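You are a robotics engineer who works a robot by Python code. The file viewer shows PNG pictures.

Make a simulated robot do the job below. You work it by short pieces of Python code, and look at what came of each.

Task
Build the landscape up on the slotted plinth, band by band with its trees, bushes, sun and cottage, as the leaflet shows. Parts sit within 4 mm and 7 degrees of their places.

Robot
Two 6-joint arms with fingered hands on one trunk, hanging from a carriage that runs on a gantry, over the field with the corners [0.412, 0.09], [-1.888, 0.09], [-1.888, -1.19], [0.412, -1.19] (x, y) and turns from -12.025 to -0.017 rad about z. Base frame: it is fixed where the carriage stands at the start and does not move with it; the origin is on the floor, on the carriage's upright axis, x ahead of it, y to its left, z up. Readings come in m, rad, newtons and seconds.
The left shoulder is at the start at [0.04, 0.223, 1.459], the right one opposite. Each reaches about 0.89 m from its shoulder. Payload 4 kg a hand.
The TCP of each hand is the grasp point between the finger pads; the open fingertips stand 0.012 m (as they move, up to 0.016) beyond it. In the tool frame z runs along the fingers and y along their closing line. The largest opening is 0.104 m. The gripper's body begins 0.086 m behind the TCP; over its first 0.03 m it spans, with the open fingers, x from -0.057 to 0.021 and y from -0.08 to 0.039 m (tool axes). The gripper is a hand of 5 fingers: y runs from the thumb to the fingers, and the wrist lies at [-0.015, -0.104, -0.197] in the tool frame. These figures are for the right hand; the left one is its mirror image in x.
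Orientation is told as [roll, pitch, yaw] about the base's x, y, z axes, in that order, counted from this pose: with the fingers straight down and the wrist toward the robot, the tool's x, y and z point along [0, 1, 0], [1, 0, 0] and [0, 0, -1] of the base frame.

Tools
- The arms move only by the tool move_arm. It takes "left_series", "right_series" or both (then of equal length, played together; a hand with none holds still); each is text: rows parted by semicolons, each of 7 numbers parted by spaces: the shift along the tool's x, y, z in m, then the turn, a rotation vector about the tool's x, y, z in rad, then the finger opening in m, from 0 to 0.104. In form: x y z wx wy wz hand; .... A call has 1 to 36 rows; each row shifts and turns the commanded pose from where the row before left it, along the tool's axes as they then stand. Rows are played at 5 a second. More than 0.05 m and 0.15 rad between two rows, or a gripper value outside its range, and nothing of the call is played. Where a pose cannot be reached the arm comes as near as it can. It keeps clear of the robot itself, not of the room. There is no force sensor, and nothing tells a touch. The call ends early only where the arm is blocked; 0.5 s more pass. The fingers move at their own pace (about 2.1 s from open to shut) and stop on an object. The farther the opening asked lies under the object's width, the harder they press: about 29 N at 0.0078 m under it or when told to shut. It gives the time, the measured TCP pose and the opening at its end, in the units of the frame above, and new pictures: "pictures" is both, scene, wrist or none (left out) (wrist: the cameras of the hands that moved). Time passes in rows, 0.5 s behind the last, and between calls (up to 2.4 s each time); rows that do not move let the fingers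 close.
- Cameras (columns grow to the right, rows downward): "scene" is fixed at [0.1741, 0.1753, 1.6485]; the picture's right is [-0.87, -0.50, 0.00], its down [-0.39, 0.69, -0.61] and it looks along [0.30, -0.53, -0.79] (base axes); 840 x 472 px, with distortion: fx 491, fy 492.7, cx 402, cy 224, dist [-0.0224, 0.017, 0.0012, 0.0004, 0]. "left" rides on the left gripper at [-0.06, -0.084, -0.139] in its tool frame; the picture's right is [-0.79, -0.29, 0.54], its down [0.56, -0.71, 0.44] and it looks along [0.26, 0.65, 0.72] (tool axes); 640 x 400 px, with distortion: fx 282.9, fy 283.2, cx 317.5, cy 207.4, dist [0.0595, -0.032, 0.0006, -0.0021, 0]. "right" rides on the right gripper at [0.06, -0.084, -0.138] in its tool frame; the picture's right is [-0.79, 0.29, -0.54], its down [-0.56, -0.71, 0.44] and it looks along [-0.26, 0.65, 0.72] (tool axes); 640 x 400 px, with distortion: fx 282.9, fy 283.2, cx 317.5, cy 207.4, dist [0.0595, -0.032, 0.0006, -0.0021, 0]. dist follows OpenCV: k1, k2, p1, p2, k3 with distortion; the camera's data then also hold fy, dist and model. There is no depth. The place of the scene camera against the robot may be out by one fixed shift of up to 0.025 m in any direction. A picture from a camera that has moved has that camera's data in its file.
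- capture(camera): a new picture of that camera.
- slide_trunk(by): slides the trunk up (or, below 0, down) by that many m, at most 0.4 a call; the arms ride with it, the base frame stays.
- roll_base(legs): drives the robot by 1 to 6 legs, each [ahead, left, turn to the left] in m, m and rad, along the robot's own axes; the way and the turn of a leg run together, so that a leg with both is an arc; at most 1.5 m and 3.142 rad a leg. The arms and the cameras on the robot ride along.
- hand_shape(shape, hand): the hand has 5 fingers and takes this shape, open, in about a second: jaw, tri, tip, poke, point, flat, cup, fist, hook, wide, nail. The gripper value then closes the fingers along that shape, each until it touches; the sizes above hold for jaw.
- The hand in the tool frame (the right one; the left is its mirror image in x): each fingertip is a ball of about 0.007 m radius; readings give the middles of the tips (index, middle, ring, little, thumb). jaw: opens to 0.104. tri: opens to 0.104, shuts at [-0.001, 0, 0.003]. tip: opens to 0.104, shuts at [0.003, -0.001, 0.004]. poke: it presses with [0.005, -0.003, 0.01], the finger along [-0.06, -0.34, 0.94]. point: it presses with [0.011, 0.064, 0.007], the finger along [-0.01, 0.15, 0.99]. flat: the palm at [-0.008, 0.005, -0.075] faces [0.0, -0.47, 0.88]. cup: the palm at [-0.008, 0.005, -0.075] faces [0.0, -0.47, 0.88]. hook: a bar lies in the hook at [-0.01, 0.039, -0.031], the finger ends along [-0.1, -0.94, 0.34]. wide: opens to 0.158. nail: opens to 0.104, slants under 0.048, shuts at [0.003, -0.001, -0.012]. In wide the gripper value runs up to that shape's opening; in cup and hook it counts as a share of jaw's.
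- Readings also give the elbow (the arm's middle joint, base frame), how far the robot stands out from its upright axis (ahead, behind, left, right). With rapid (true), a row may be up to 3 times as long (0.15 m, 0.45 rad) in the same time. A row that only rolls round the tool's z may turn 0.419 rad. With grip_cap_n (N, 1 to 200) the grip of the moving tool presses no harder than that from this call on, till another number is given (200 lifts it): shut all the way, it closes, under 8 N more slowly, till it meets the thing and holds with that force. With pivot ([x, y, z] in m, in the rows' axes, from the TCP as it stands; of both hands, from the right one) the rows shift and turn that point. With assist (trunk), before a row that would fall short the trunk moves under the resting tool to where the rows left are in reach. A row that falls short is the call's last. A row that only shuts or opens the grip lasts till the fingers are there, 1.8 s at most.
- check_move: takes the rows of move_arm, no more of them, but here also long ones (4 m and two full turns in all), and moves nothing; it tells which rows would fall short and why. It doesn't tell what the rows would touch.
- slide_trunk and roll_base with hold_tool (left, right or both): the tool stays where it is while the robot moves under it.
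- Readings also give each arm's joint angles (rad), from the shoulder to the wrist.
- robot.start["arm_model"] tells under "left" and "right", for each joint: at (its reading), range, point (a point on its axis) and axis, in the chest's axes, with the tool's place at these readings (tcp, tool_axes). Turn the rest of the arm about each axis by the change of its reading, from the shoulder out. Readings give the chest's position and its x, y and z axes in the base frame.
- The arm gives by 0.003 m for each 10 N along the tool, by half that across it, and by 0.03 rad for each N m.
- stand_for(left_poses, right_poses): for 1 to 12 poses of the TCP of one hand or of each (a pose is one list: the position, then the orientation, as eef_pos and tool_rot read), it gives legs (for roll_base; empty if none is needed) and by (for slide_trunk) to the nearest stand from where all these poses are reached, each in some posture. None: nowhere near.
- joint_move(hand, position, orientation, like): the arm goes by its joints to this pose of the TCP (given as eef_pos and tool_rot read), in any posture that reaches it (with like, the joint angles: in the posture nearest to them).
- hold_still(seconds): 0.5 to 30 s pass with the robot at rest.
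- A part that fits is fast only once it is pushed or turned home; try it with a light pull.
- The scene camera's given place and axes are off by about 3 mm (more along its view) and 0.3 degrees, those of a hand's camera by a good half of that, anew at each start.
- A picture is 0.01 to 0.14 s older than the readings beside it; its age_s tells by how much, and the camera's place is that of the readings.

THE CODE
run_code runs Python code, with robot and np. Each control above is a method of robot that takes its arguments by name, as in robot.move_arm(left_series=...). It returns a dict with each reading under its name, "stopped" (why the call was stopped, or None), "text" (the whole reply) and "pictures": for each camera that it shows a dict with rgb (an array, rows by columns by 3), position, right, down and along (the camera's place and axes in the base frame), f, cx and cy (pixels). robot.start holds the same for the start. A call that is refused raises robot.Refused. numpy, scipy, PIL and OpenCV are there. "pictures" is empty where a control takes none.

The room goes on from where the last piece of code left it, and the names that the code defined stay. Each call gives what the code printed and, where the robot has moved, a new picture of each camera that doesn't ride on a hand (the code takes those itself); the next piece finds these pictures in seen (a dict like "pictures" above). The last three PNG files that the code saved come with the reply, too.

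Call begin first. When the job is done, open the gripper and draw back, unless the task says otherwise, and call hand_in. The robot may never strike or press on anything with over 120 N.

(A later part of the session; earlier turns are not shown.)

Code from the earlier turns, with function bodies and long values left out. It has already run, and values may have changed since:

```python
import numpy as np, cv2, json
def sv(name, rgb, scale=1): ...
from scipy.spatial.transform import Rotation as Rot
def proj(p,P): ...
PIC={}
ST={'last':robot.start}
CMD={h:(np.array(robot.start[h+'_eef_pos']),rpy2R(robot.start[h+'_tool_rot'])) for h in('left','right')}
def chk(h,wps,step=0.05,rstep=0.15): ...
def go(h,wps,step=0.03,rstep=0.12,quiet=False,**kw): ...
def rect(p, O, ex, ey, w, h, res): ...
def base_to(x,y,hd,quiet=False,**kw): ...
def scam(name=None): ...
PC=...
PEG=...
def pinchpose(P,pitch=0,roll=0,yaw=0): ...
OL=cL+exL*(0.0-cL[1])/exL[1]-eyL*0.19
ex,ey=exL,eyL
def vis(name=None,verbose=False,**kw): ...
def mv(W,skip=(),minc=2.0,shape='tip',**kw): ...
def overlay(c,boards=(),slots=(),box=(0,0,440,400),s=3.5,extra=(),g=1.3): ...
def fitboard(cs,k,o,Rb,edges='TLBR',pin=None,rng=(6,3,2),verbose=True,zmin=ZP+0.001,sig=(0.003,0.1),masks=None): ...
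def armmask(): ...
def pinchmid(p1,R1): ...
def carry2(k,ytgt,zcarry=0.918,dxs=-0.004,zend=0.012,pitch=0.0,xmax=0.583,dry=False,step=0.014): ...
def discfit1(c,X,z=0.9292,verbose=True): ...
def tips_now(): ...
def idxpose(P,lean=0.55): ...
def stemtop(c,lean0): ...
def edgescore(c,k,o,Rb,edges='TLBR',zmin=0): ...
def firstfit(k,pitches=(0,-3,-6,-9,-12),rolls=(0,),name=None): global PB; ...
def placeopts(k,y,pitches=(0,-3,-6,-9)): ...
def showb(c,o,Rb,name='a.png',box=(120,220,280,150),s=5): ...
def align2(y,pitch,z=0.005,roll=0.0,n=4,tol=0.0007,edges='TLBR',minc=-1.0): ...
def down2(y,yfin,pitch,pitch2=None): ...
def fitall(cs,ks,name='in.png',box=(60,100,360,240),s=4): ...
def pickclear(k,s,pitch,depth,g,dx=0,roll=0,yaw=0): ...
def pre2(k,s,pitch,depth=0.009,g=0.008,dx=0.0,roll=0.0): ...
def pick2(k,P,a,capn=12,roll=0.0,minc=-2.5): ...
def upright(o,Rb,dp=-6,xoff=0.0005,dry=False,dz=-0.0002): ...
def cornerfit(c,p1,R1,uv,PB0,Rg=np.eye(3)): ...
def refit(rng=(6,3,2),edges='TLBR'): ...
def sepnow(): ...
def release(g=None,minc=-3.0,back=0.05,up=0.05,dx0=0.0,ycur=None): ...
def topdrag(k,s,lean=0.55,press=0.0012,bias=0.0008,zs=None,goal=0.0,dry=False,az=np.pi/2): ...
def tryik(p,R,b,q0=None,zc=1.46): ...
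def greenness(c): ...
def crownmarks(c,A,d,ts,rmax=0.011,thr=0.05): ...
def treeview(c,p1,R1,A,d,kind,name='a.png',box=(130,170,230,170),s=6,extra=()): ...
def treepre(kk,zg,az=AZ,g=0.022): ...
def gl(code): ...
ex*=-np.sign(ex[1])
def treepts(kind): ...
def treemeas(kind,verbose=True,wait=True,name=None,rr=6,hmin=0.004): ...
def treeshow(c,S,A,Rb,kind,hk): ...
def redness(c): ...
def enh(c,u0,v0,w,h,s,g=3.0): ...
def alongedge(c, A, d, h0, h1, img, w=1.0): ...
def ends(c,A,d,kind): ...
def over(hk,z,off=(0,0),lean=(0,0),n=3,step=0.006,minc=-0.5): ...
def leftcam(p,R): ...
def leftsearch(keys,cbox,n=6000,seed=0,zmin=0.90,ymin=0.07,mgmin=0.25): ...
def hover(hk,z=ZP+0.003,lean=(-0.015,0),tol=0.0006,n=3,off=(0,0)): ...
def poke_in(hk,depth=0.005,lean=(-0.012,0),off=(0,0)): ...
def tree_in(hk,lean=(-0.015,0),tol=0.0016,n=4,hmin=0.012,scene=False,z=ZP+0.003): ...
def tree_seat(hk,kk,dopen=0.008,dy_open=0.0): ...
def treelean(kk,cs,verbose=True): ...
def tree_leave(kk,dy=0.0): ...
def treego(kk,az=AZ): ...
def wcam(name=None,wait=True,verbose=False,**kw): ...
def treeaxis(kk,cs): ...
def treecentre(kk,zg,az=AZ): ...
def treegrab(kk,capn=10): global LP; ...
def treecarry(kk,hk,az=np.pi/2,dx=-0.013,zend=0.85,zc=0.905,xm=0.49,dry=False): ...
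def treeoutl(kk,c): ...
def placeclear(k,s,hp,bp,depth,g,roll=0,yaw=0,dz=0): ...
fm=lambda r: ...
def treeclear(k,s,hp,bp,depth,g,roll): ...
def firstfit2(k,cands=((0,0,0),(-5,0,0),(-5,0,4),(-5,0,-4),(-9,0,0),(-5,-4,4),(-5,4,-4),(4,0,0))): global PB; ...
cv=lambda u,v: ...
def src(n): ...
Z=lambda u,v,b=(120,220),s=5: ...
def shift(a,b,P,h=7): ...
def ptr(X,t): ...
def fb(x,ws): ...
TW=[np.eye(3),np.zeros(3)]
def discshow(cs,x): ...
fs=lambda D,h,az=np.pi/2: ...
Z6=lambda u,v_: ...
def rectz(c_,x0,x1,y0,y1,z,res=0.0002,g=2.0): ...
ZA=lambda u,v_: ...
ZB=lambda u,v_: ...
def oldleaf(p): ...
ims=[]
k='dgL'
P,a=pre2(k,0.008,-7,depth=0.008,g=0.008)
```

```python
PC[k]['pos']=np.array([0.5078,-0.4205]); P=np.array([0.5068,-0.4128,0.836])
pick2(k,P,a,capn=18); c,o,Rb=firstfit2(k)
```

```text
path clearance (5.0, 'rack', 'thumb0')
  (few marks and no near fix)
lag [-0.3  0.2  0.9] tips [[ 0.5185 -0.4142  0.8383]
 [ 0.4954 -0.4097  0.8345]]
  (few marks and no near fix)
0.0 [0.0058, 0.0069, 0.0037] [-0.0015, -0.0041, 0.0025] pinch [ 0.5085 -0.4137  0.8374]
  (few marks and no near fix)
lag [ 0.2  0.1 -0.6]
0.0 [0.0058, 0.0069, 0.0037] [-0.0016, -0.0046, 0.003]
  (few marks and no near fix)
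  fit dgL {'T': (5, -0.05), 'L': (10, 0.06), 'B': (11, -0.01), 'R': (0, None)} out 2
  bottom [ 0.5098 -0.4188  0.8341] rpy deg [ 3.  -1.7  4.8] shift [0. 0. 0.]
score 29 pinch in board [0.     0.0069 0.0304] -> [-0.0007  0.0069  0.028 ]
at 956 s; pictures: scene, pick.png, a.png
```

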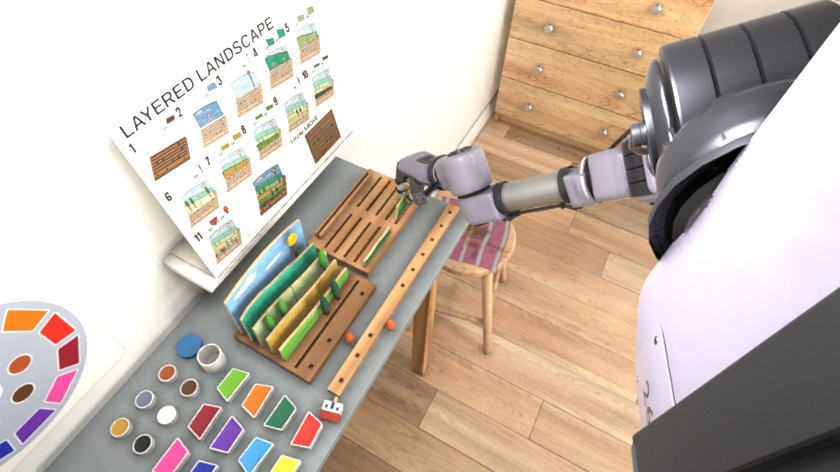

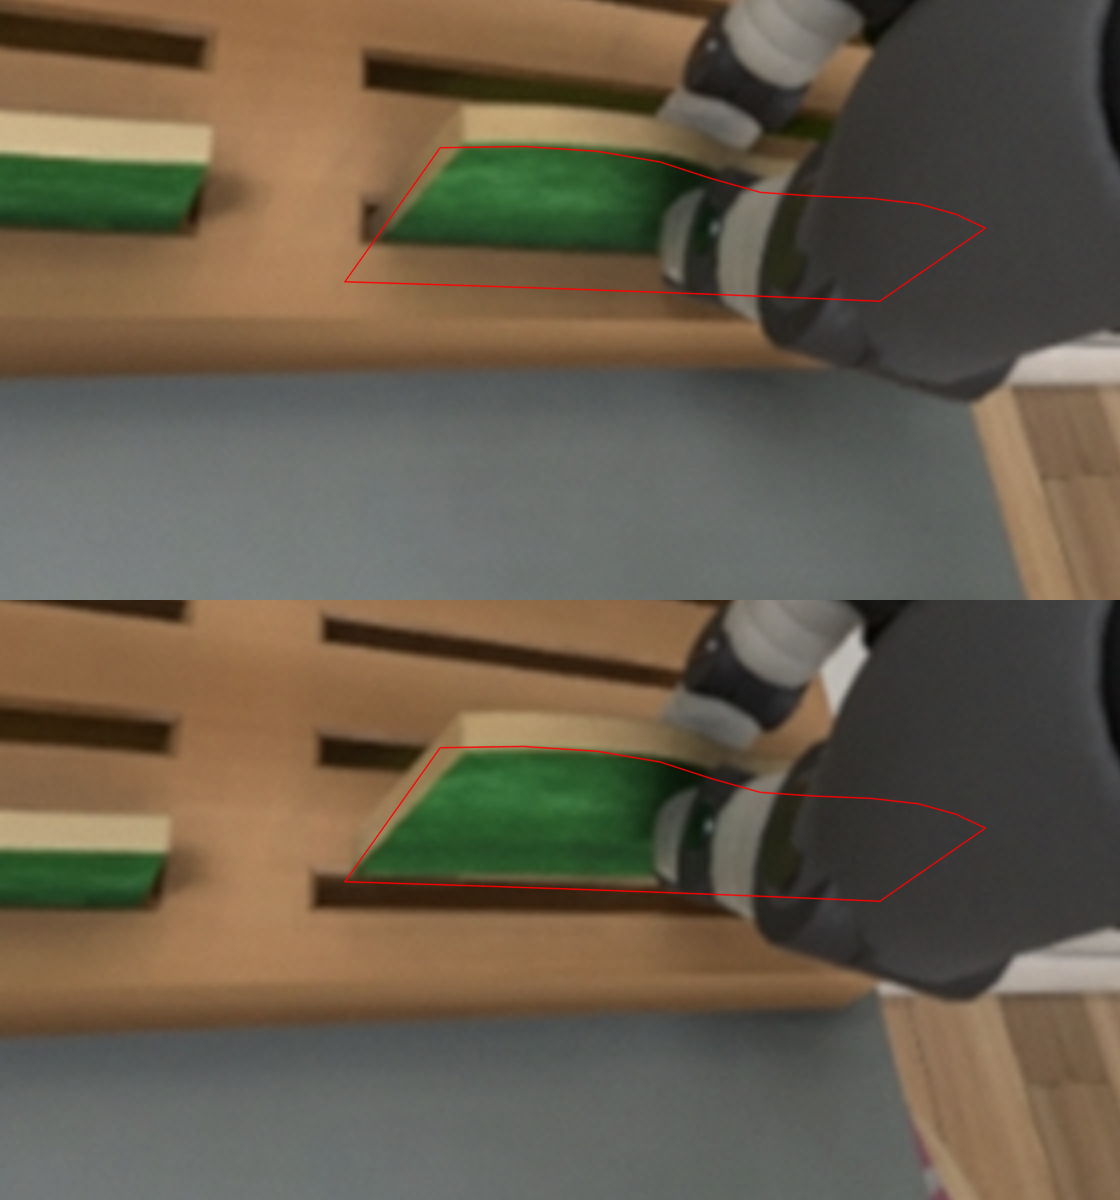

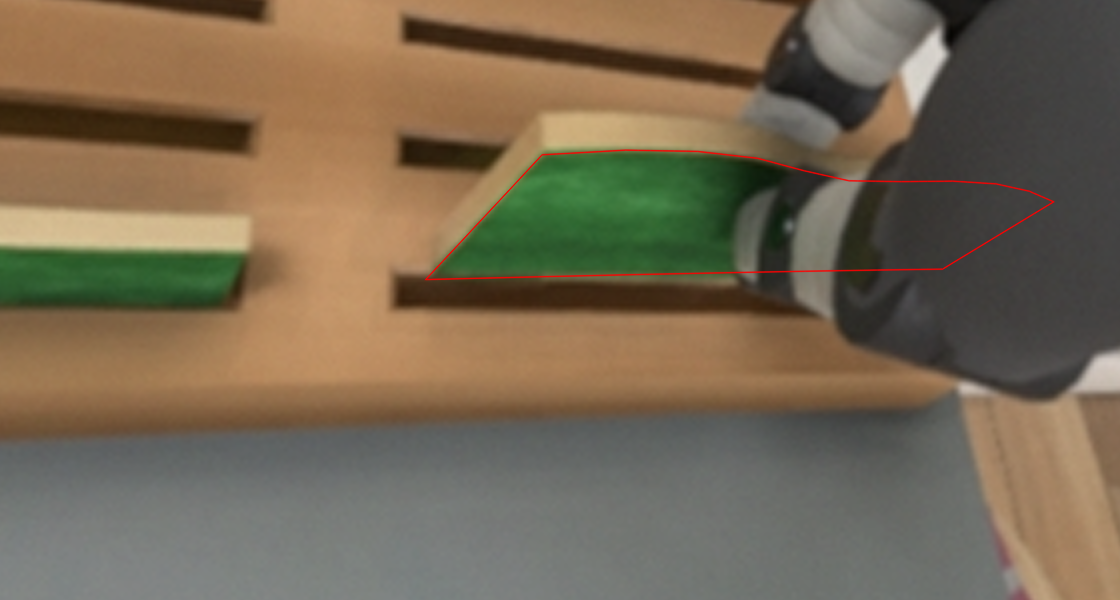

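```python
PB=np.array([-0.0003,0.007,0.0292]); placeopts(k,-0.0635,(-3,-6))
W=carry2(k,-0.064,zcarry=0.90,dxs=-0.005,zend=0.011,pitch=np.radians(-4),dry=True); chk('right',W)
```

```text
-3 [((7.8, 'grnL', 'index0'), 4.3), ((6.2, 'grnL', 'index1'), 2.3), ((4.5, 'grnL', 'index1'), 1.3)]
-6 [((9.9, 'grnL', 'index0'), 6.3), ((8.6, 'grnL', 'index0'), 4.6), ((5.9, 'plinth', 'thumb0'), 3.8)]
0 (12.1, 'rack', 'held')
1 (12.1, 'rack', 'held')
2 (12.1, 'rack', 'held')
3 (8.5, 'plinth', 'held')
right hand would fall short: row 10 (row 10: the arm would meet the robot's body; short by 0.008 m and 0.0 rad; another posture of the arm reaches the last pose; with assist the robot looks for a place from which the rows are in reach)
right fingertips at the last pose, as now bent (base frame): [[0.498, -0.059, 0.861], [0.468, -0.063, 0.92], [0.457, -0.077, 0.926], [0.446, -0.088, 0.929], [0.484, -0.058, 0.859]]
at 956 s; pictures: scene
```

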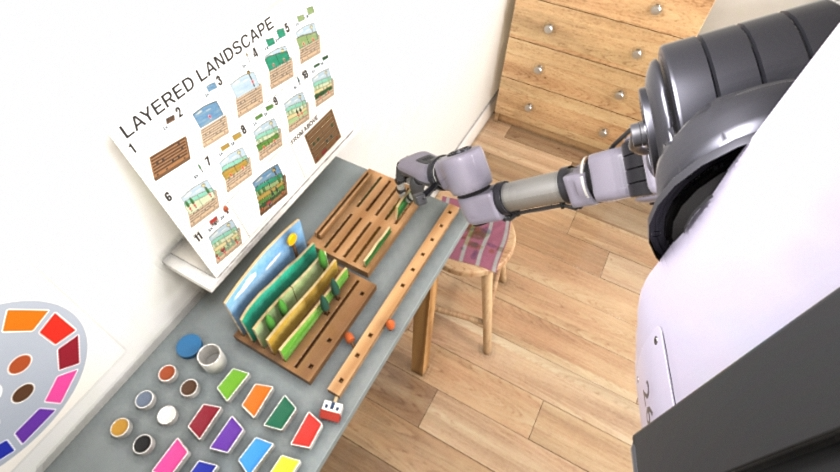

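```python
p,R=CMD['right']; go('right',[(p+[0,0,0.06],None)],step=0.012,quiet=True)
base_to(-0.062,0.068,0.353); c,(p1,R1)=vis(verbose=True); print(p1-CMD['right'][0]); CMD['right']=(p1,R1)
W=carry2(k,-0.064,zcarry=0.90,dxs=-0.005,zend=0.011,pitch=np.radians(-4),dry=True); chk('right',W)
```

```text
base [-0.0613  0.0686  0.3517] right [0.4391, -0.4201, 0.9274] [0.075, -0.142, -0.472]
loc: no marks
  (few marks and no near fix)
[ 0.0005 -0.0007 -0.0008]
0 (77.7, 'strip', 'held')
1 (59.1, 'dgR', 'held')
2 (17.6, 'd2', 'held')
3 (8.5, 'plinth', 'held')
every row is in reach
right fingertips at the last pose, as now bent (base frame): [[0.497, -0.058, 0.861], [0.468, -0.063, 0.92], [0.457, -0.076, 0.926], [0.445, -0.088, 0.929], [0.483, -0.058, 0.859]]
at 960 s; pictures: scene
```

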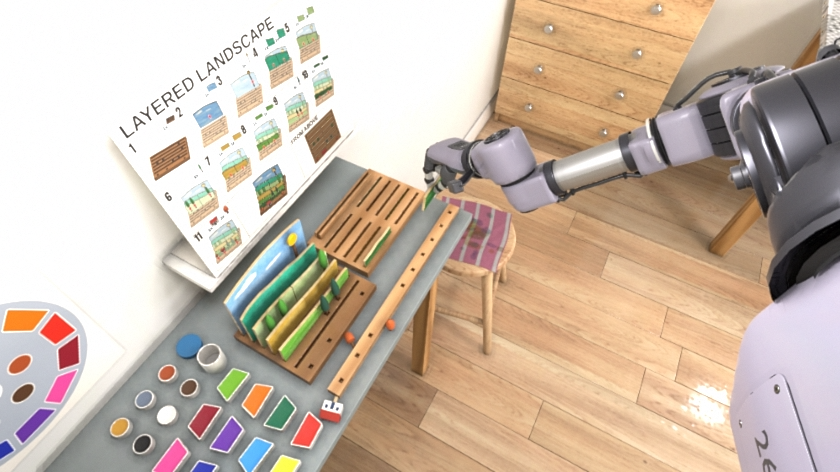

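```python
carry2(k,-0.064,zcarry=0.90,dxs=-0.005,zend=0.011,pitch=np.radians(-4))
c,o,Rb=refit(); print(ST['last']['right_fingertips'][4]); S=scam(); pm=pinchmid(*CMD['right'])
o2,R2=fitboard([c,S],k,o,Rb,pin=pm,masks=armmask(),rng=(3,3,2),sig=(0.0015,0.08)); print(R2.T@(pm-o2))
us=proj(S,o2)[0]; sv('c.png',overlay(S,[(k,o2,R2)],[0.499],box=(int(us[0])-45,int(us[1])-35,80,75),s=10)); showb(c,o2,R2)
```

```text
path clearance (8.5, 'plinth', 'held')
score 30 bottom [ 0.4931 -0.063   0.8314] [ 1.  -4.5 -4.5]
[-0.0006, -0.0053, 0.0029]
  fit dgL {'T': (5, 0.03), 'L': (10, -0.02), 'B': (13, 0.08), 'R': (0, None)} out 0
  bottom [ 0.4931 -0.063   0.8314] rpy deg [ 1.  -4.4 -4.5] shift [0. 0. 0.]
[-0.0004  0.0076  0.029 ]
at 967 s; pictures: scene, c.png, a.png
```

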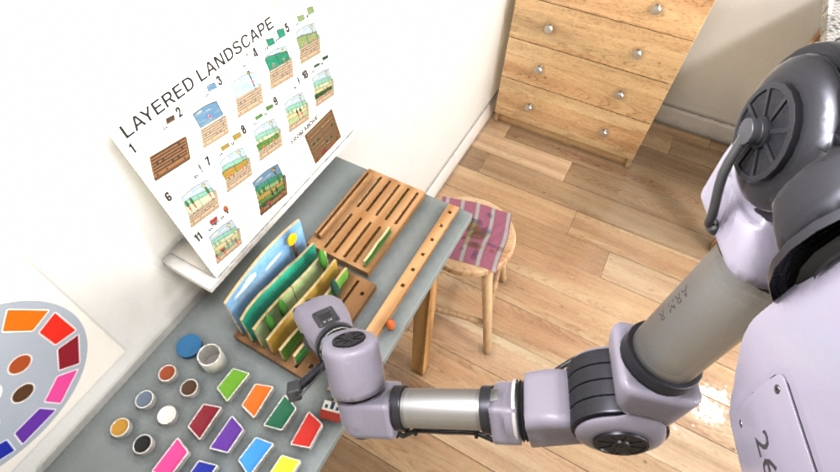

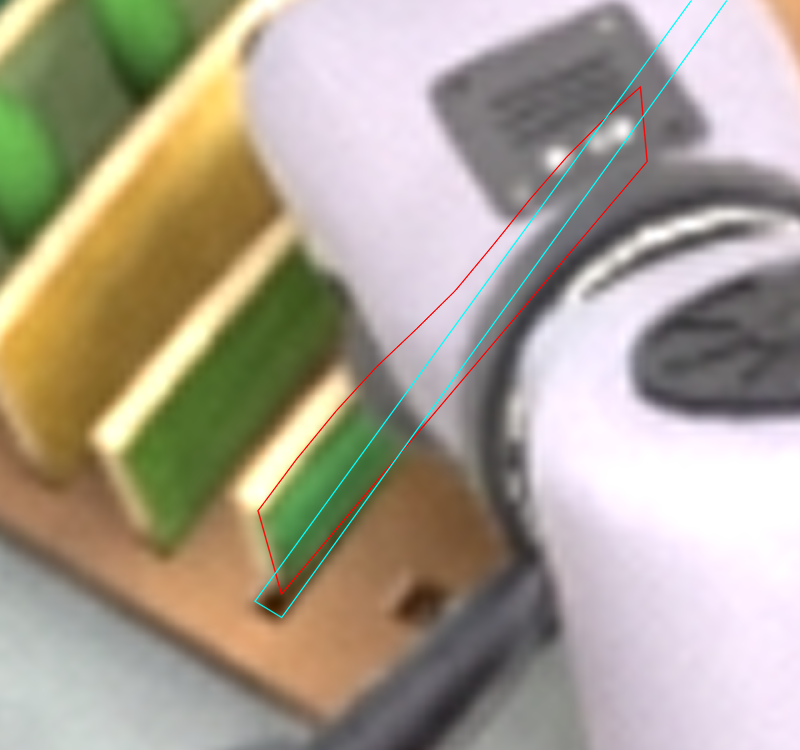

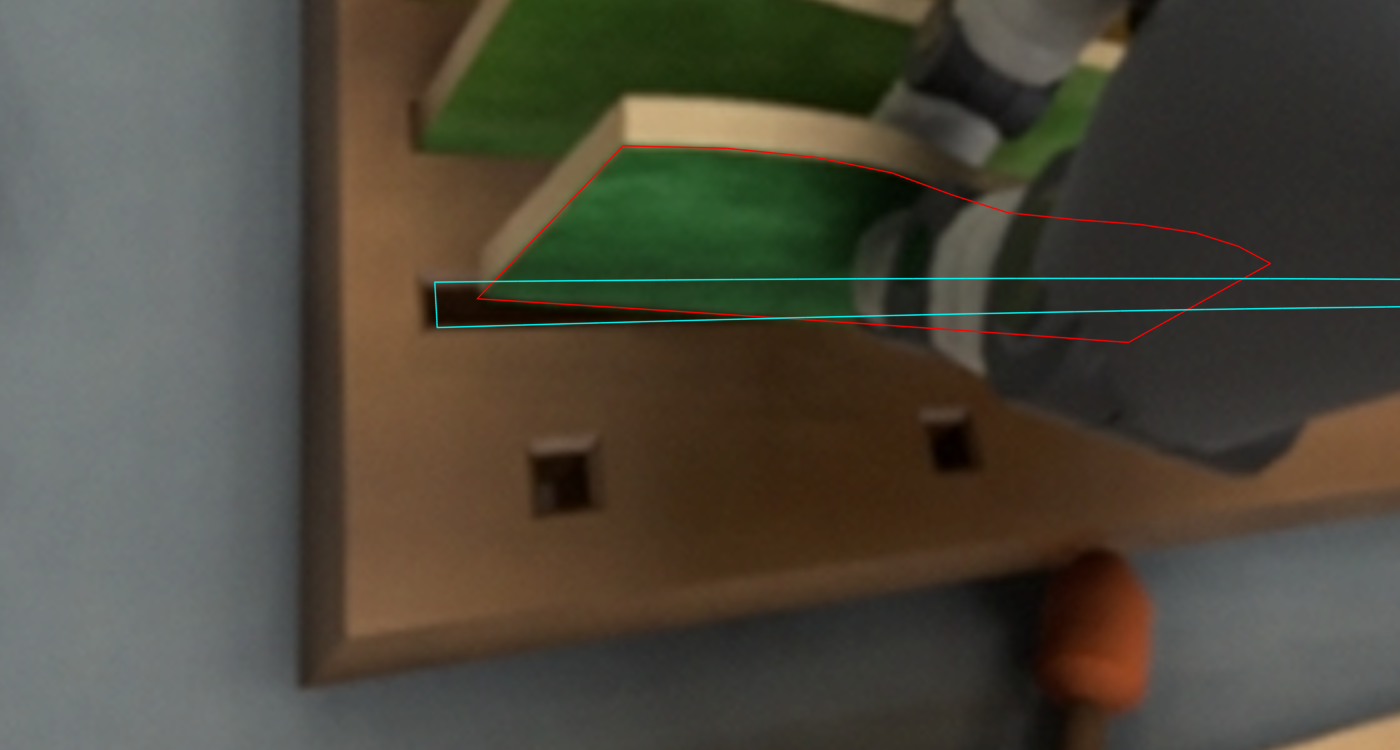

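```python
PB=R2.T@(pm-o2); c,o,Rb=align2(-0.0645,-3,z=0.004)
ang=np.degrees(Rot.from_matrix(Rb).as_euler('xyz'))
if np.abs(o[:2]-[0.499,-0.0645]).max()<0.0009 and abs(ang[2])<1 and abs(ang[0])<1.2: c,o,Rb=enter(-0.0645,-3)
```

```text
BL [ 0.497  -0.0136  0.8322] BR [ 0.4891 -0.1127  0.8307] lag [ 0. -0.  0.] thumb [-0.0006, -0.0053, 0.0029]
  err mm [-6.   1.3  6.5] deg [ 0.8 -1.5 -4.6]
  clearance (7.1, 'd2', 'held')
  BL [ 0.4998 -0.0147  0.825 ] BR [ 0.4986 -0.1141  0.8254] lag [0.1 0.3 0.6] thumb [-0.0003, -0.0063, 0.0036]
  err mm [0.2 0.1 0.2] deg [-0.3 -0.6 -0.7]
  fit dgL {'T': (6, 0.01), 'L': (8, -0.02), 'R': (0, None)} out 0
  bottom [ 0.4983 -0.064   0.8163] rpy deg [-0.6 -2.6  0.1] shift [0.1 0.2 0.1]
  BL [ 0.4982 -0.0143  0.8158] BR [ 0.4983 -0.1137  0.8169] lag [-0.1  0.4 -0.4] thumb moved [0. 0. 0.]
at 971 s; pictures: scene, a.png
```

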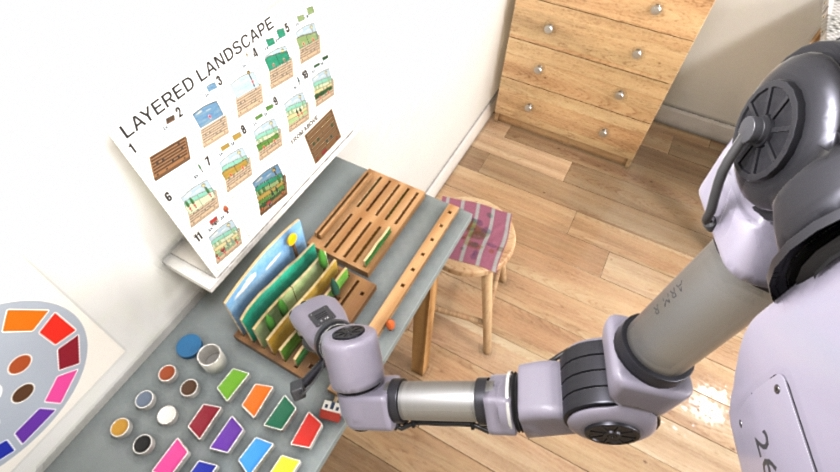

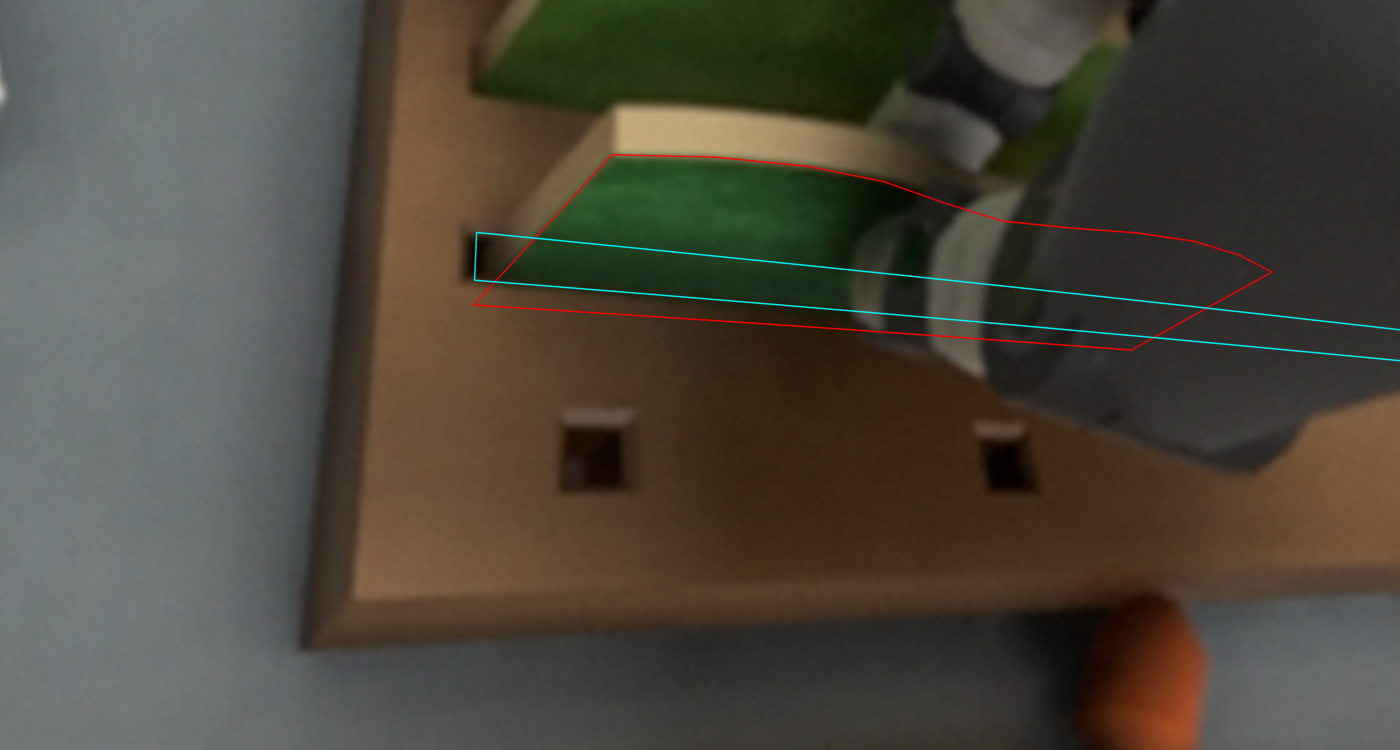

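```python
c,o,Rb=seat(o,Rb,-0.0617,-2.0); upright(o,Rb,dp=-7,xoff=0.0,dry=True)
```

```text
fit dgL {'T': (5, -0.08), 'L': (7, 0.02), 'R': (0, None)} out 0
  bottom [ 0.4992 -0.0616  0.8103] rpy deg [ 0.9 -2.2  0.1] shift [ 0.3 -0.   0.3]
  BL [ 0.4991 -0.0119  0.8111] BR [ 0.4994 -0.1113  0.8095] lag [ 0.2 -0.2  1.4] pinch height over floor 0.03 PB [-0.0004  0.0076  0.029 ]
dx 0.9 [(4.8, 'grnL', 'index1'), (8.6, 'plinth', 'thumb0')] [(1.1, 'grnL', 'index0'), (6.9, 'plinth', 'thumb0')]
at 973 s; pictures: scene, a.png
```

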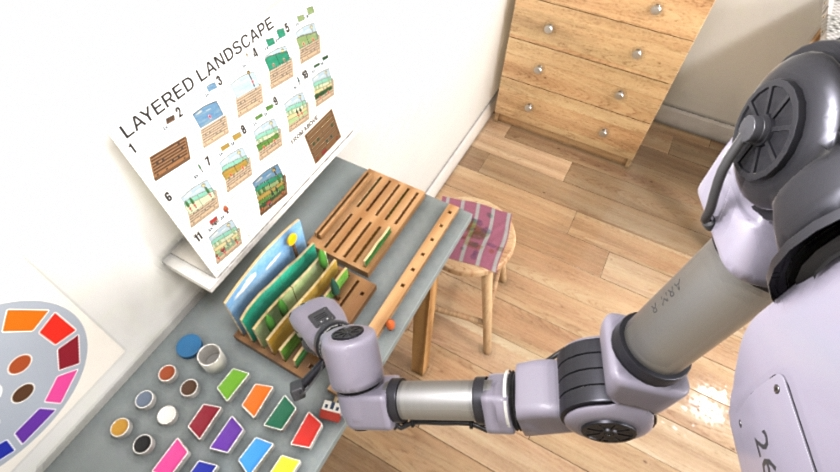

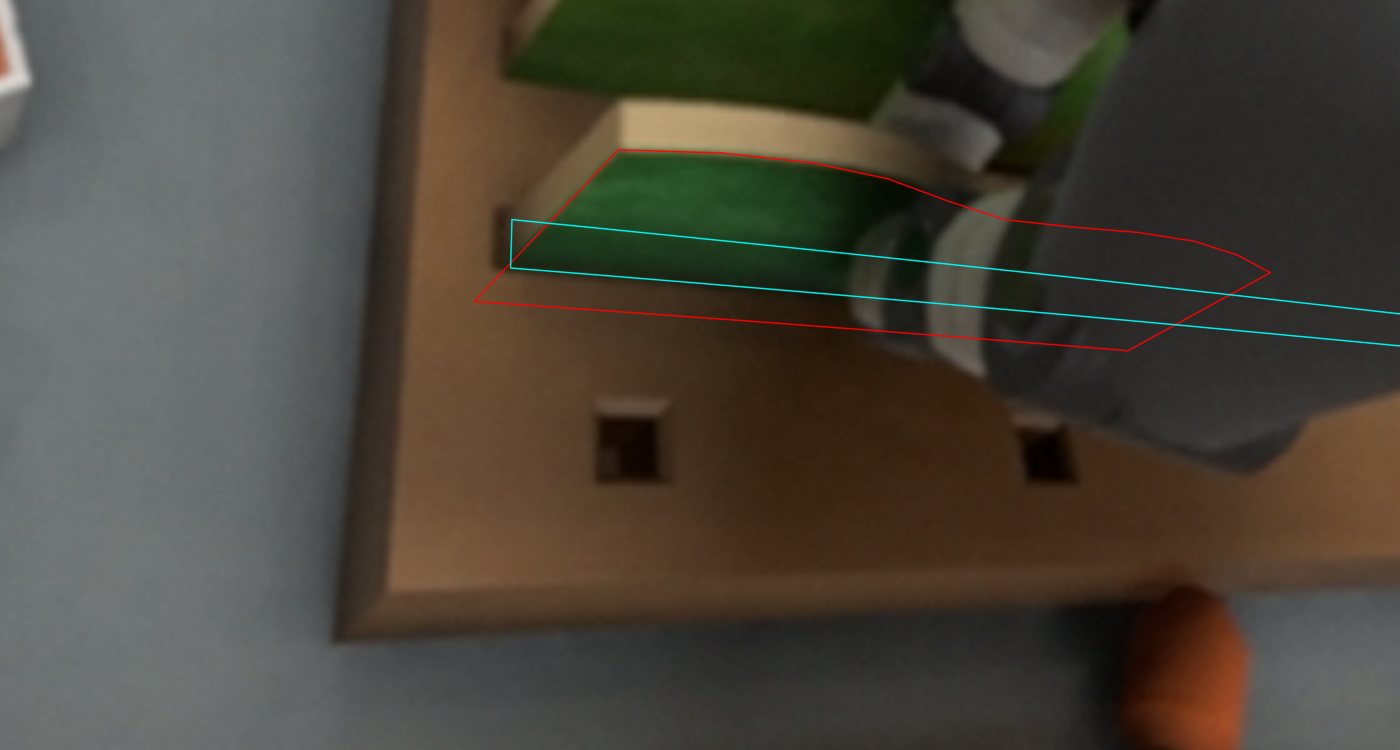

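```python
o[1]=-0.0619; c,o,Rb=upright(o,Rb,dp=-7,xoff=0.0,dz=0.0)
c=release(g=0.0098)
```

```text
dx 0.9 [(4.8, 'grnL', 'index1'), (8.8, 'plinth', 'thumb0')] [(1.1, 'grnL', 'index0'), (7.1, 'plinth', 'thumb0')]
lag [-0.3 -0.1 -2.2]
  fit dgL {'T': (5, -0.1), 'L': (7, 0.01), 'R': (0, None)} out 0
  bottom [ 0.4992 -0.0622  0.8091] rpy deg [ 0.  -1.4  0. ] shift [ 0.  -0.3  0.1]
reading 0.0 sep 0.0134 open to 0.0098
sep 0.0243 tips [[ 0.5097 -0.0555  0.8396]
 [ 0.4865 -0.0515  0.8338]] 0.0102
  fit dgL {'T': (5, -0.12), 'L': (7, 0.01), 'R': (0, None)} out 0
  bottom [ 0.4991 -0.0622  0.8091] rpy deg [ 0.  -0.7 -0. ] shift [ 0.  -0.3  0.1]
path clearance (-0.9, 'grnL', 'index1')
  fit dgL {'T': (6, 0.08), 'L': (7, 0.05), 'R': (0, None)} out 0
  bottom [ 0.4991 -0.0623  0.8097] rpy deg [ 0.  -0.9  0. ] shift [-0.  -0.2  0.6]
path clearance (1.0, 'grnL', 'index0')
path clearance (9.6, 'grnL', 'index0')
  fit grnL {'T': (22, -0.01), 'L': (12, 0.01), 'R': (0, None)} out 0
  bottom [ 0.5228 -0.0618  0.809 ] rpy deg [-0.   0.5  0. ] shift [-0.  -0.3  0. ]
  not seen grnR
  fit dgL {'T': (18, 0.04), 'L': (7, 0.04), 'R': (0, None)} out 0
  bottom [ 0.4991 -0.0625  0.8091] rpy deg [ 0.  -0.3 -0. ] shift [-0.  -0.6  0.1]
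at 982 s; pictures: scene, a.png, in.png
```

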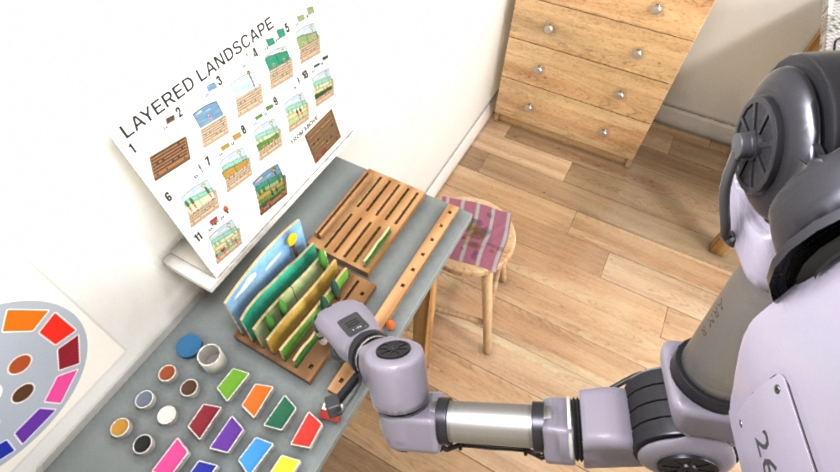

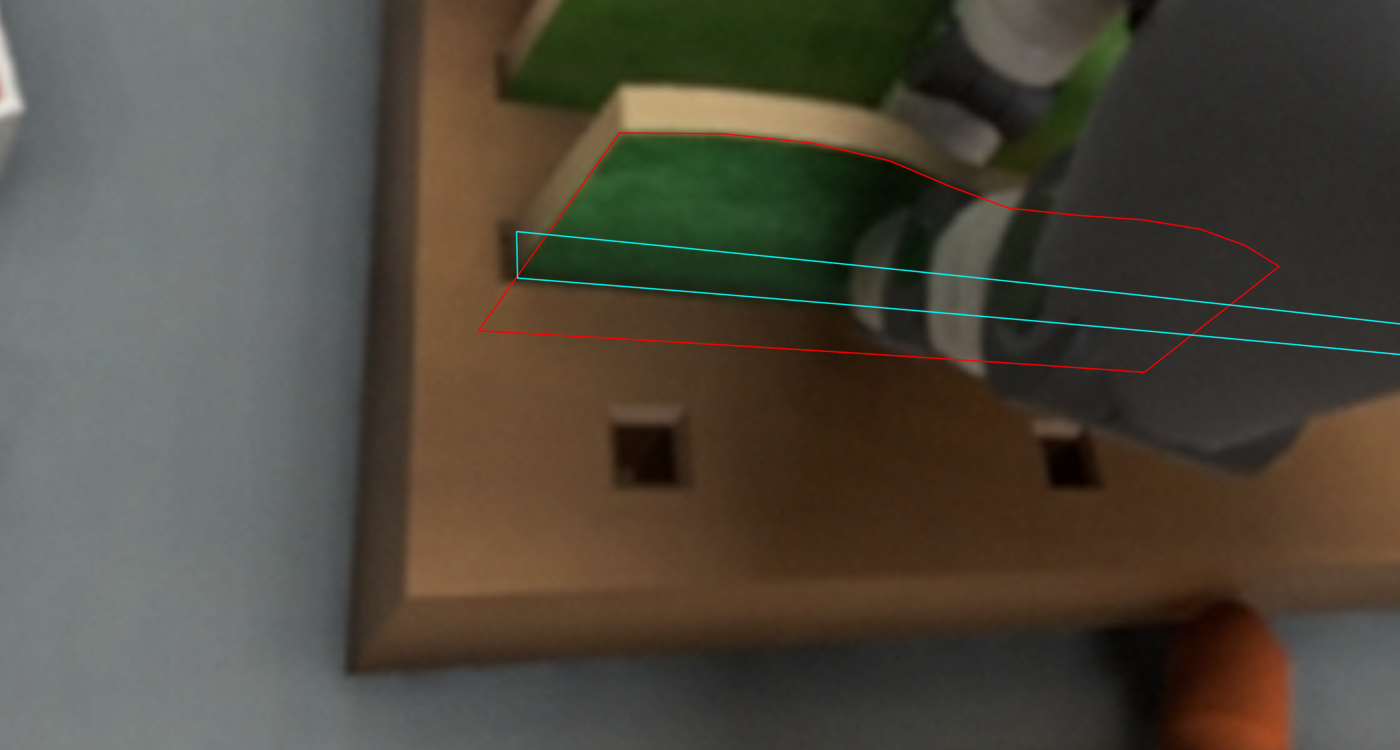

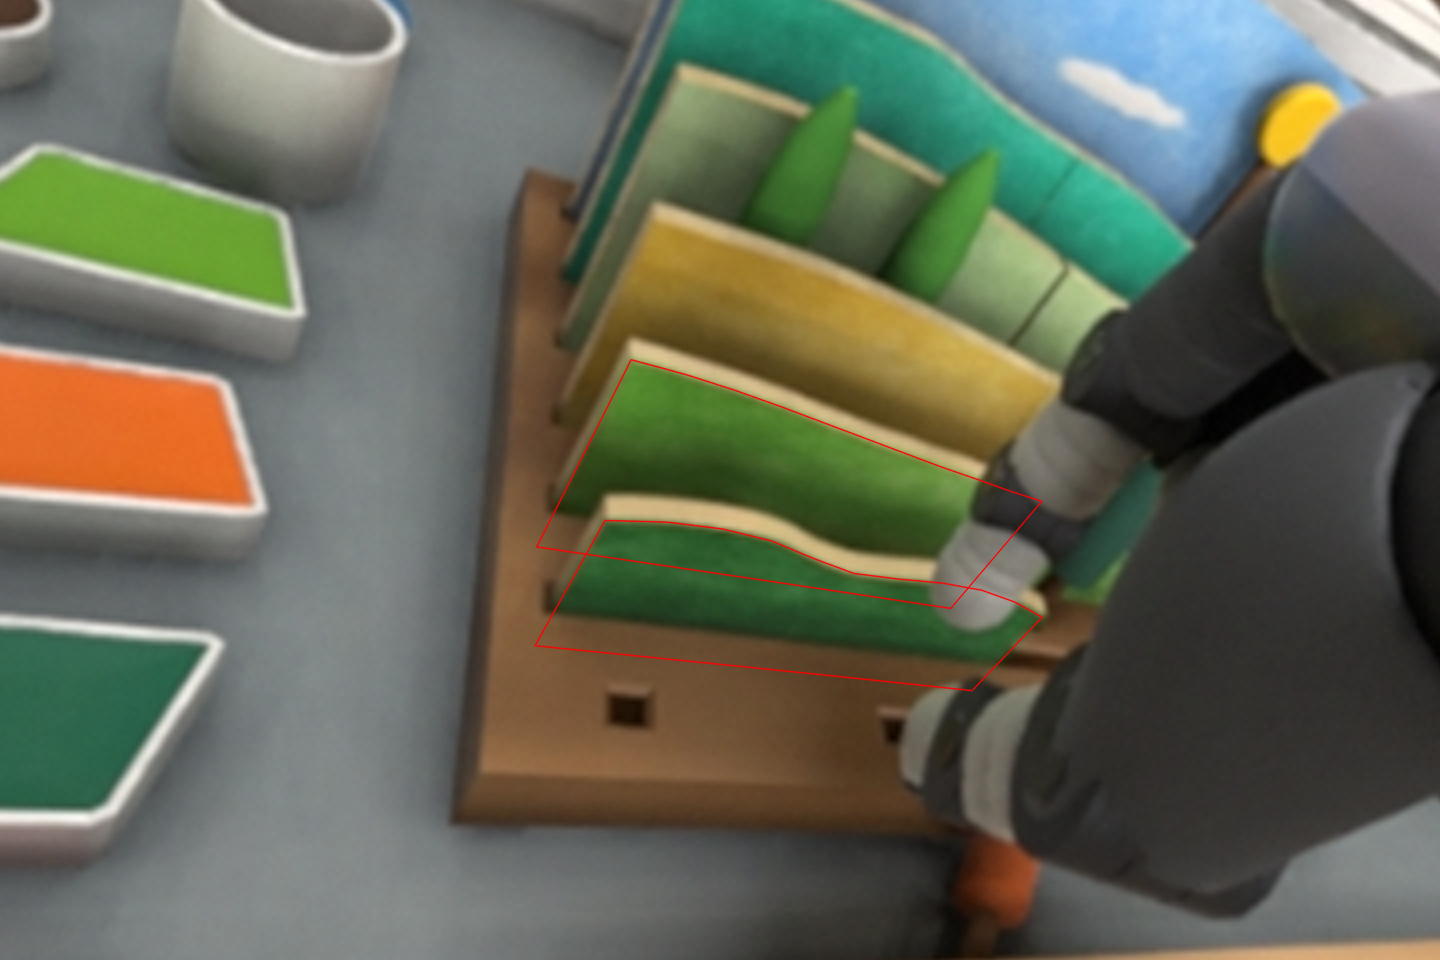

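```python
k='dgR'
for s in (-0.016,-0.020,-0.024):
  for roll in (0,8):
    for pitch in (2,-2):
        dep=0.0055
        a=pickclear(k,s,pitch,dep,0.008,roll=roll)[:1]
        b=[placeclear(k,s,hp,bp,dep,g,roll=roll)[:2] for hp,bp,g in ((pitch-4,-4,-0.002),(-10,0,0.009))]
        print(k,s,roll,pitch,'|',fm(a[0]),'|',*[fm(y) for x in b for y in x])
```

```text
dgR -0.016 0 2 |   2.0 rack  thumb0  |  -0.9 grnR  index1    4.0 plinth thumb0   -3.2 grnR  index0    1.9 plinth thumb0 
dgR -0.016 0 -2 |   1.3 rack  thumb0  |   0.7 grnR  index1    3.6 plinth thumb0   -3.2 grnR  index0    1.9 plinth thumb0 
dgR -0.016 8 2 |   2.4 rack  thumb0  |  -0.9 grnR  index1    4.0 plinth thumb0   -3.3 grnR  index0    2.4 plinth thumb0 
dgR -0.016 8 -2 |   1.7 rack  thumb0  |   0.4 grnR  index1    3.6 plinth thumb0   -3.3 grnR  index0    2.4 plinth thumb0 
dgR -0.02 0 2 |   1.2 rack  thumb0  |  -1.0 grnR  index1    3.2 plinth thumb0   -3.2 grnR  index0    1.1 plinth thumb0 
dgR -0.02 0 -2 |   0.5 rack  thumb0  |   0.4 grnR  index1    2.8 plinth thumb0   -3.2 grnR  index0    1.1 plinth thumb0 
dgR -0.02 8 2 |   1.6 rack  thumb0  |  -1.0 grnR  index1    3.2 plinth thumb0   -3.4 grnR  index1    1.6 plinth thumb0 
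dgR -0.02 8 -2 |   0.9 rack  thumb0  |   0.3 grnR  index1    2.8 plinth thumb0   -3.4 grnR  index1    1.6 plinth thumb0 
dgR -0.024 0 2 |   0.8 rack  thumb0  |  -1.0 grnR  index1    2.8 plinth thumb0   -3.2 grnR  index0    0.7 plinth thumb0 
dgR -0.024 0 -2 |   0.1 rack  thumb0  |   0.3 grnR  index1    2.4 plinth thumb0   -3.2 grnR  index0    0.7 plinth thumb0 
dgR -0.024 8 2 |   1.2 rack  thumb0  |  -1.2 grnR  index1    2.8 plinth thumb0   -3.7 grnR  index1    1.2 plinth thumb0 
dgR -0.024 8 -2 |   0.5 rack  thumb0  |   0.3 grnR  index1    2.4 plinth thumb0   -3.7 grnR  index1    1.2 plinth thumb0
at 982 s; pictures: none, as the robot has not moved
```

```python
mv([pinchpose([0.46,-0.14,0.925],np.radians(-12)),pinchpose([0.49,-0.25,0.92],np.radians(-4))],quiet=True)
P,a=pre2(k,-0.017,-2,depth=0.0058,g=0.008)
```

```text
path clearance (43.4, 'd2', 'index0')
grip [ 0.5069 -0.3134  0.8308] [(0.8, 'rack', 'thumb0'), (18.8, 'table', 'thumb0'), (51.8, 'strip', 'thumb0'), (79.5, 'plinth', 'thumb0')]
path clearance (12.2, 'dgR', 'thumb0')
  (few marks and no near fix)
 servo 0 err mm [0.3 0.2 0.1] mrad [-1.9  0.7 -0.5]
  fit dgR {'T': (16, 0.0), 'L': (3, 0.01), 'R': (0, None)} out 0
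  bottom [ 0.5068 -0.297   0.8067] rpy deg [0.  0.4 0. ] shift [ 0.  -0.6  0. ]
board at grip height [ 0.507  -0.314   0.8308] pinch [ 0.5075 -0.3131  0.8487] tips [[ 0.5183 -0.315   0.8493]
 [ 0.4968 -0.3112  0.8481]]
at 987 s; pictures: scene, pre.png
```

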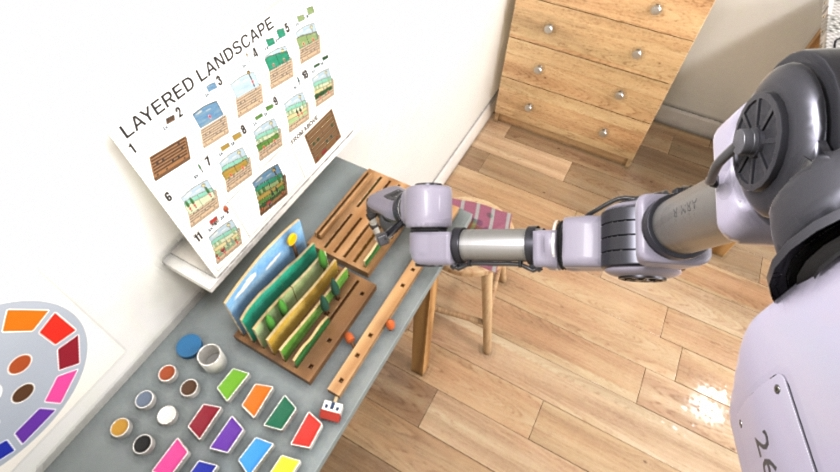

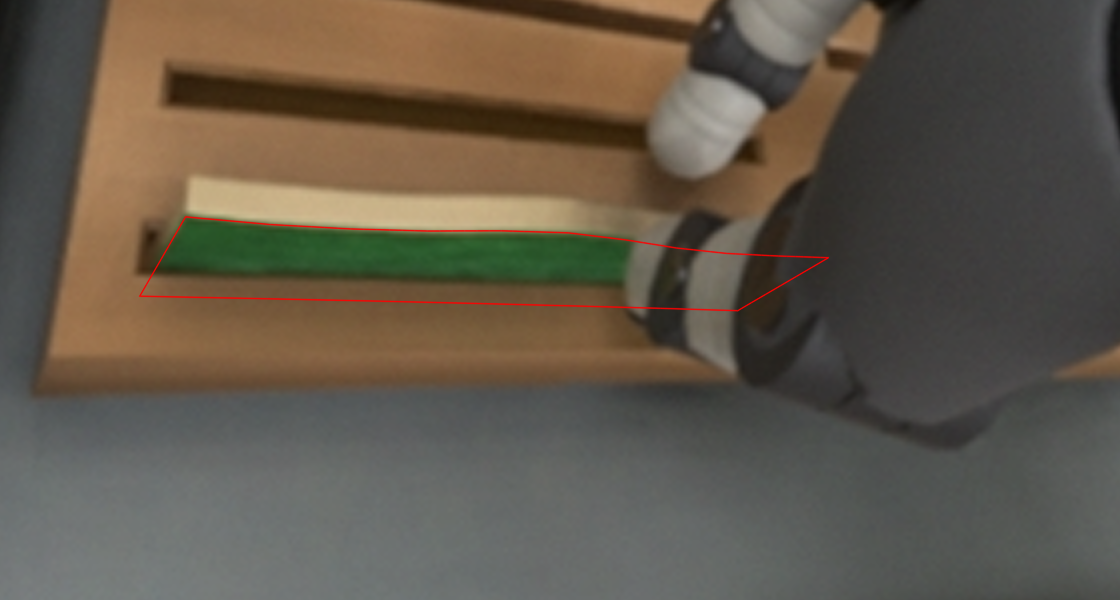

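```python
PC[k]['pos']=np.array([0.5069,-0.297]); P=np.array([0.5063,-0.3132,0.8303])
pick2(k,P,a,capn=16); c,o,Rb=firstfit2(k)
```

```text
path clearance (0.3, 'rack', 'thumb0')
  (few marks and no near fix)
lag [-1.5 -0.6  0.9] tips [[ 0.5159 -0.3156  0.8318]
 [ 0.4944 -0.3117  0.8307]]
  (few marks and no near fix)
0.0006 [0.0057, 0.0074, 0.0037] [0.0003, -0.0067, 0.0034] pinch [ 0.5072 -0.3144  0.8302]
  (few marks and no near fix)
lag [-1.2  0.1  0.3]
0.0005 [0.0059, 0.0062, 0.0042] [0.0003, -0.0067, 0.0034]
  (few marks and no near fix)
  fit dgR {'T': (13, -0.02), 'L': (7, -0.03), 'B': (19, -0.01), 'R': (0, None)} out 0
  bottom [ 0.5051 -0.2973  0.8319] rpy deg [-0.7 -1.  -0.3] shift [-0. -0.  0.]
score 42 pinch in board [ 0.     -0.017   0.0232] -> [ 0.0008 -0.0169  0.0242]
at 995 s; pictures: scene, pick.png, a.png
```

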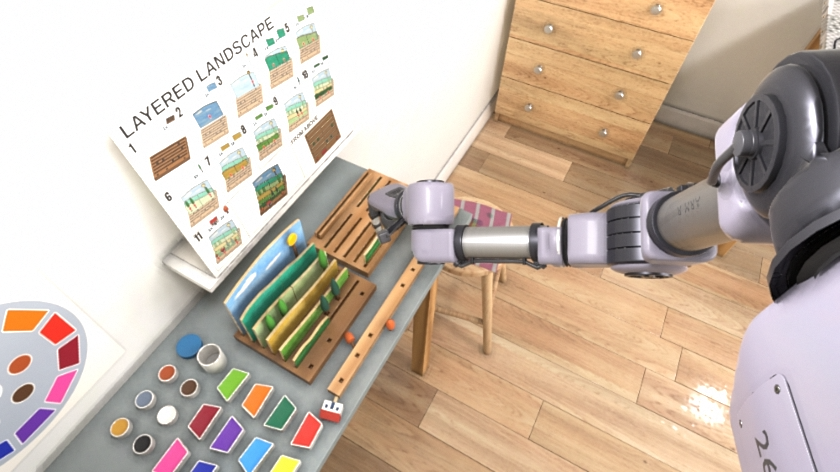

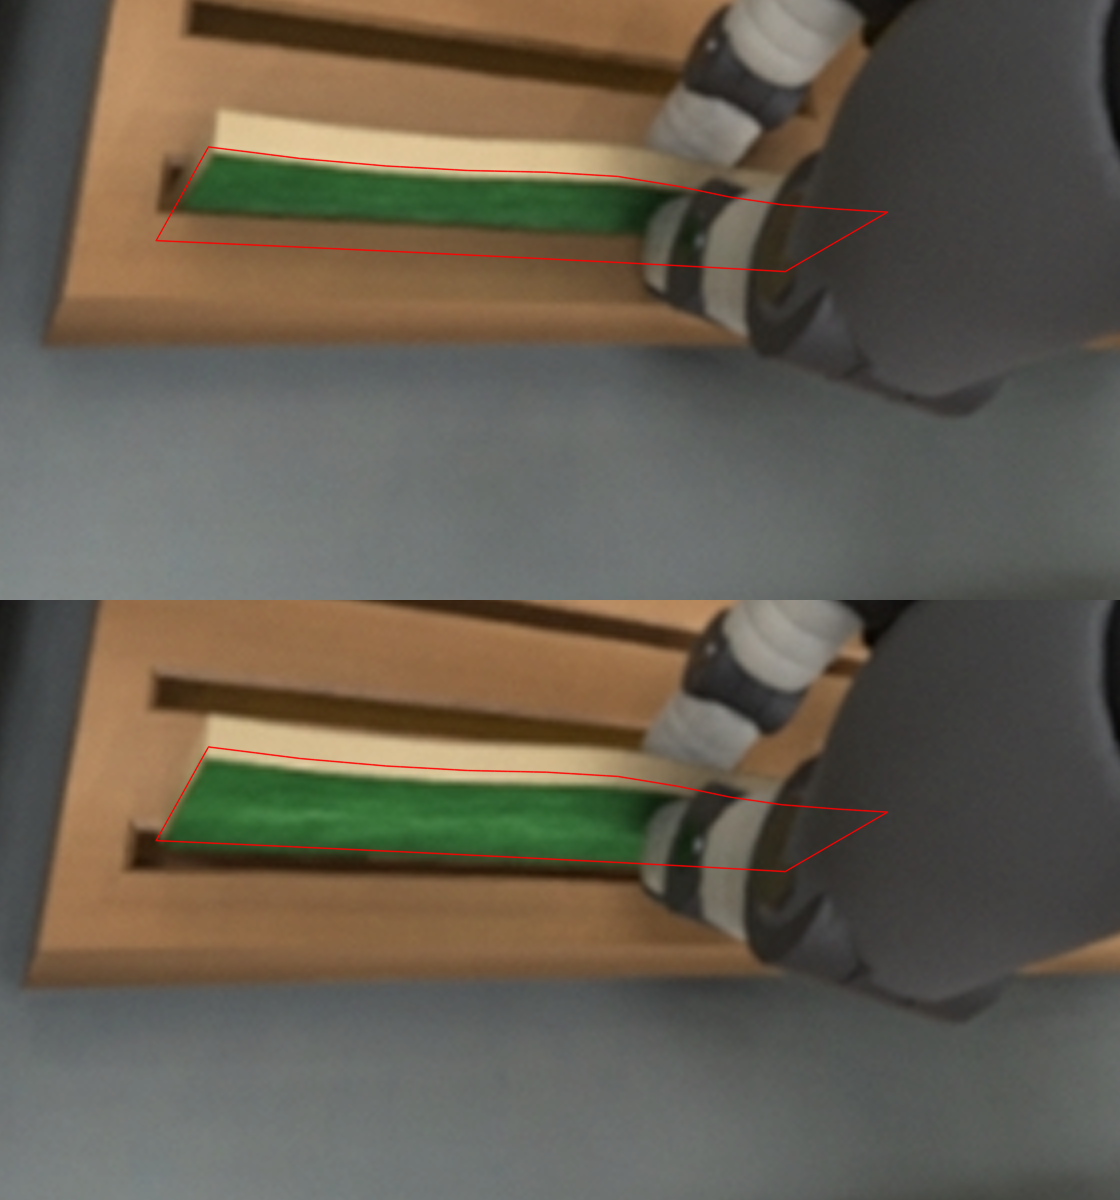

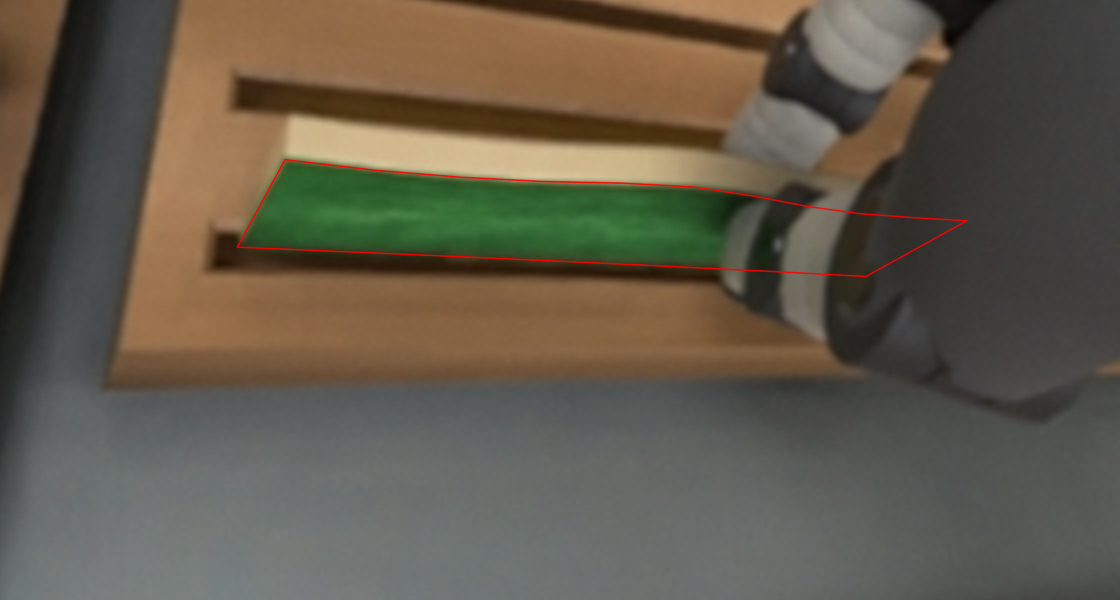

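```python
placeopts(k,-0.162,(-3,-6,-9))
W=carry2(k,-0.168,zcarry=0.848,dxs=-0.012,zend=0.012,pitch=np.radians(-5),dry=True)
carry2(k,-0.168,zcarry=0.848,dxs=-0.012,zend=0.012,pitch=np.radians(-5))
c,o,Rb=refit(); print(ST['last']['right_fingertips'][4],c.get('ny'))
```

```text
-3 [((4.7, 'grnR', 'index0'), 1.1), ((2.0, 'grnR', 'index0'), -1.9), ((-0.1, 'grnR', 'index1'), -3.8)]
-6 [((5.5, 'd1', 'index0'), 2.8), ((4.1, 'grnR', 'index0'), 0.2), ((2.3, 'grnR', 'index1'), -1.4)]
-9 [((6.0, 'd1', 'index0'), 4.5), ((6.2, 'grnR', 'index0'), 2.2), ((3.0, 'plinth', 'thumb0'), 1.1)]
0 (11.8, 'rack', 'held')
1 (11.8, 'rack', 'held')
2 (11.3, 'dgL', 'held')
3 (9.0, 'dgL', 'held')
path clearance (9.0, 'dgL', 'held')
score 40 bottom [ 0.4884 -0.1669  0.8351] [ 1.8 -2.8 -1.6]
[0.0001, -0.007, 0.0025] 5
at 998 s; pictures: scene, a.png
```

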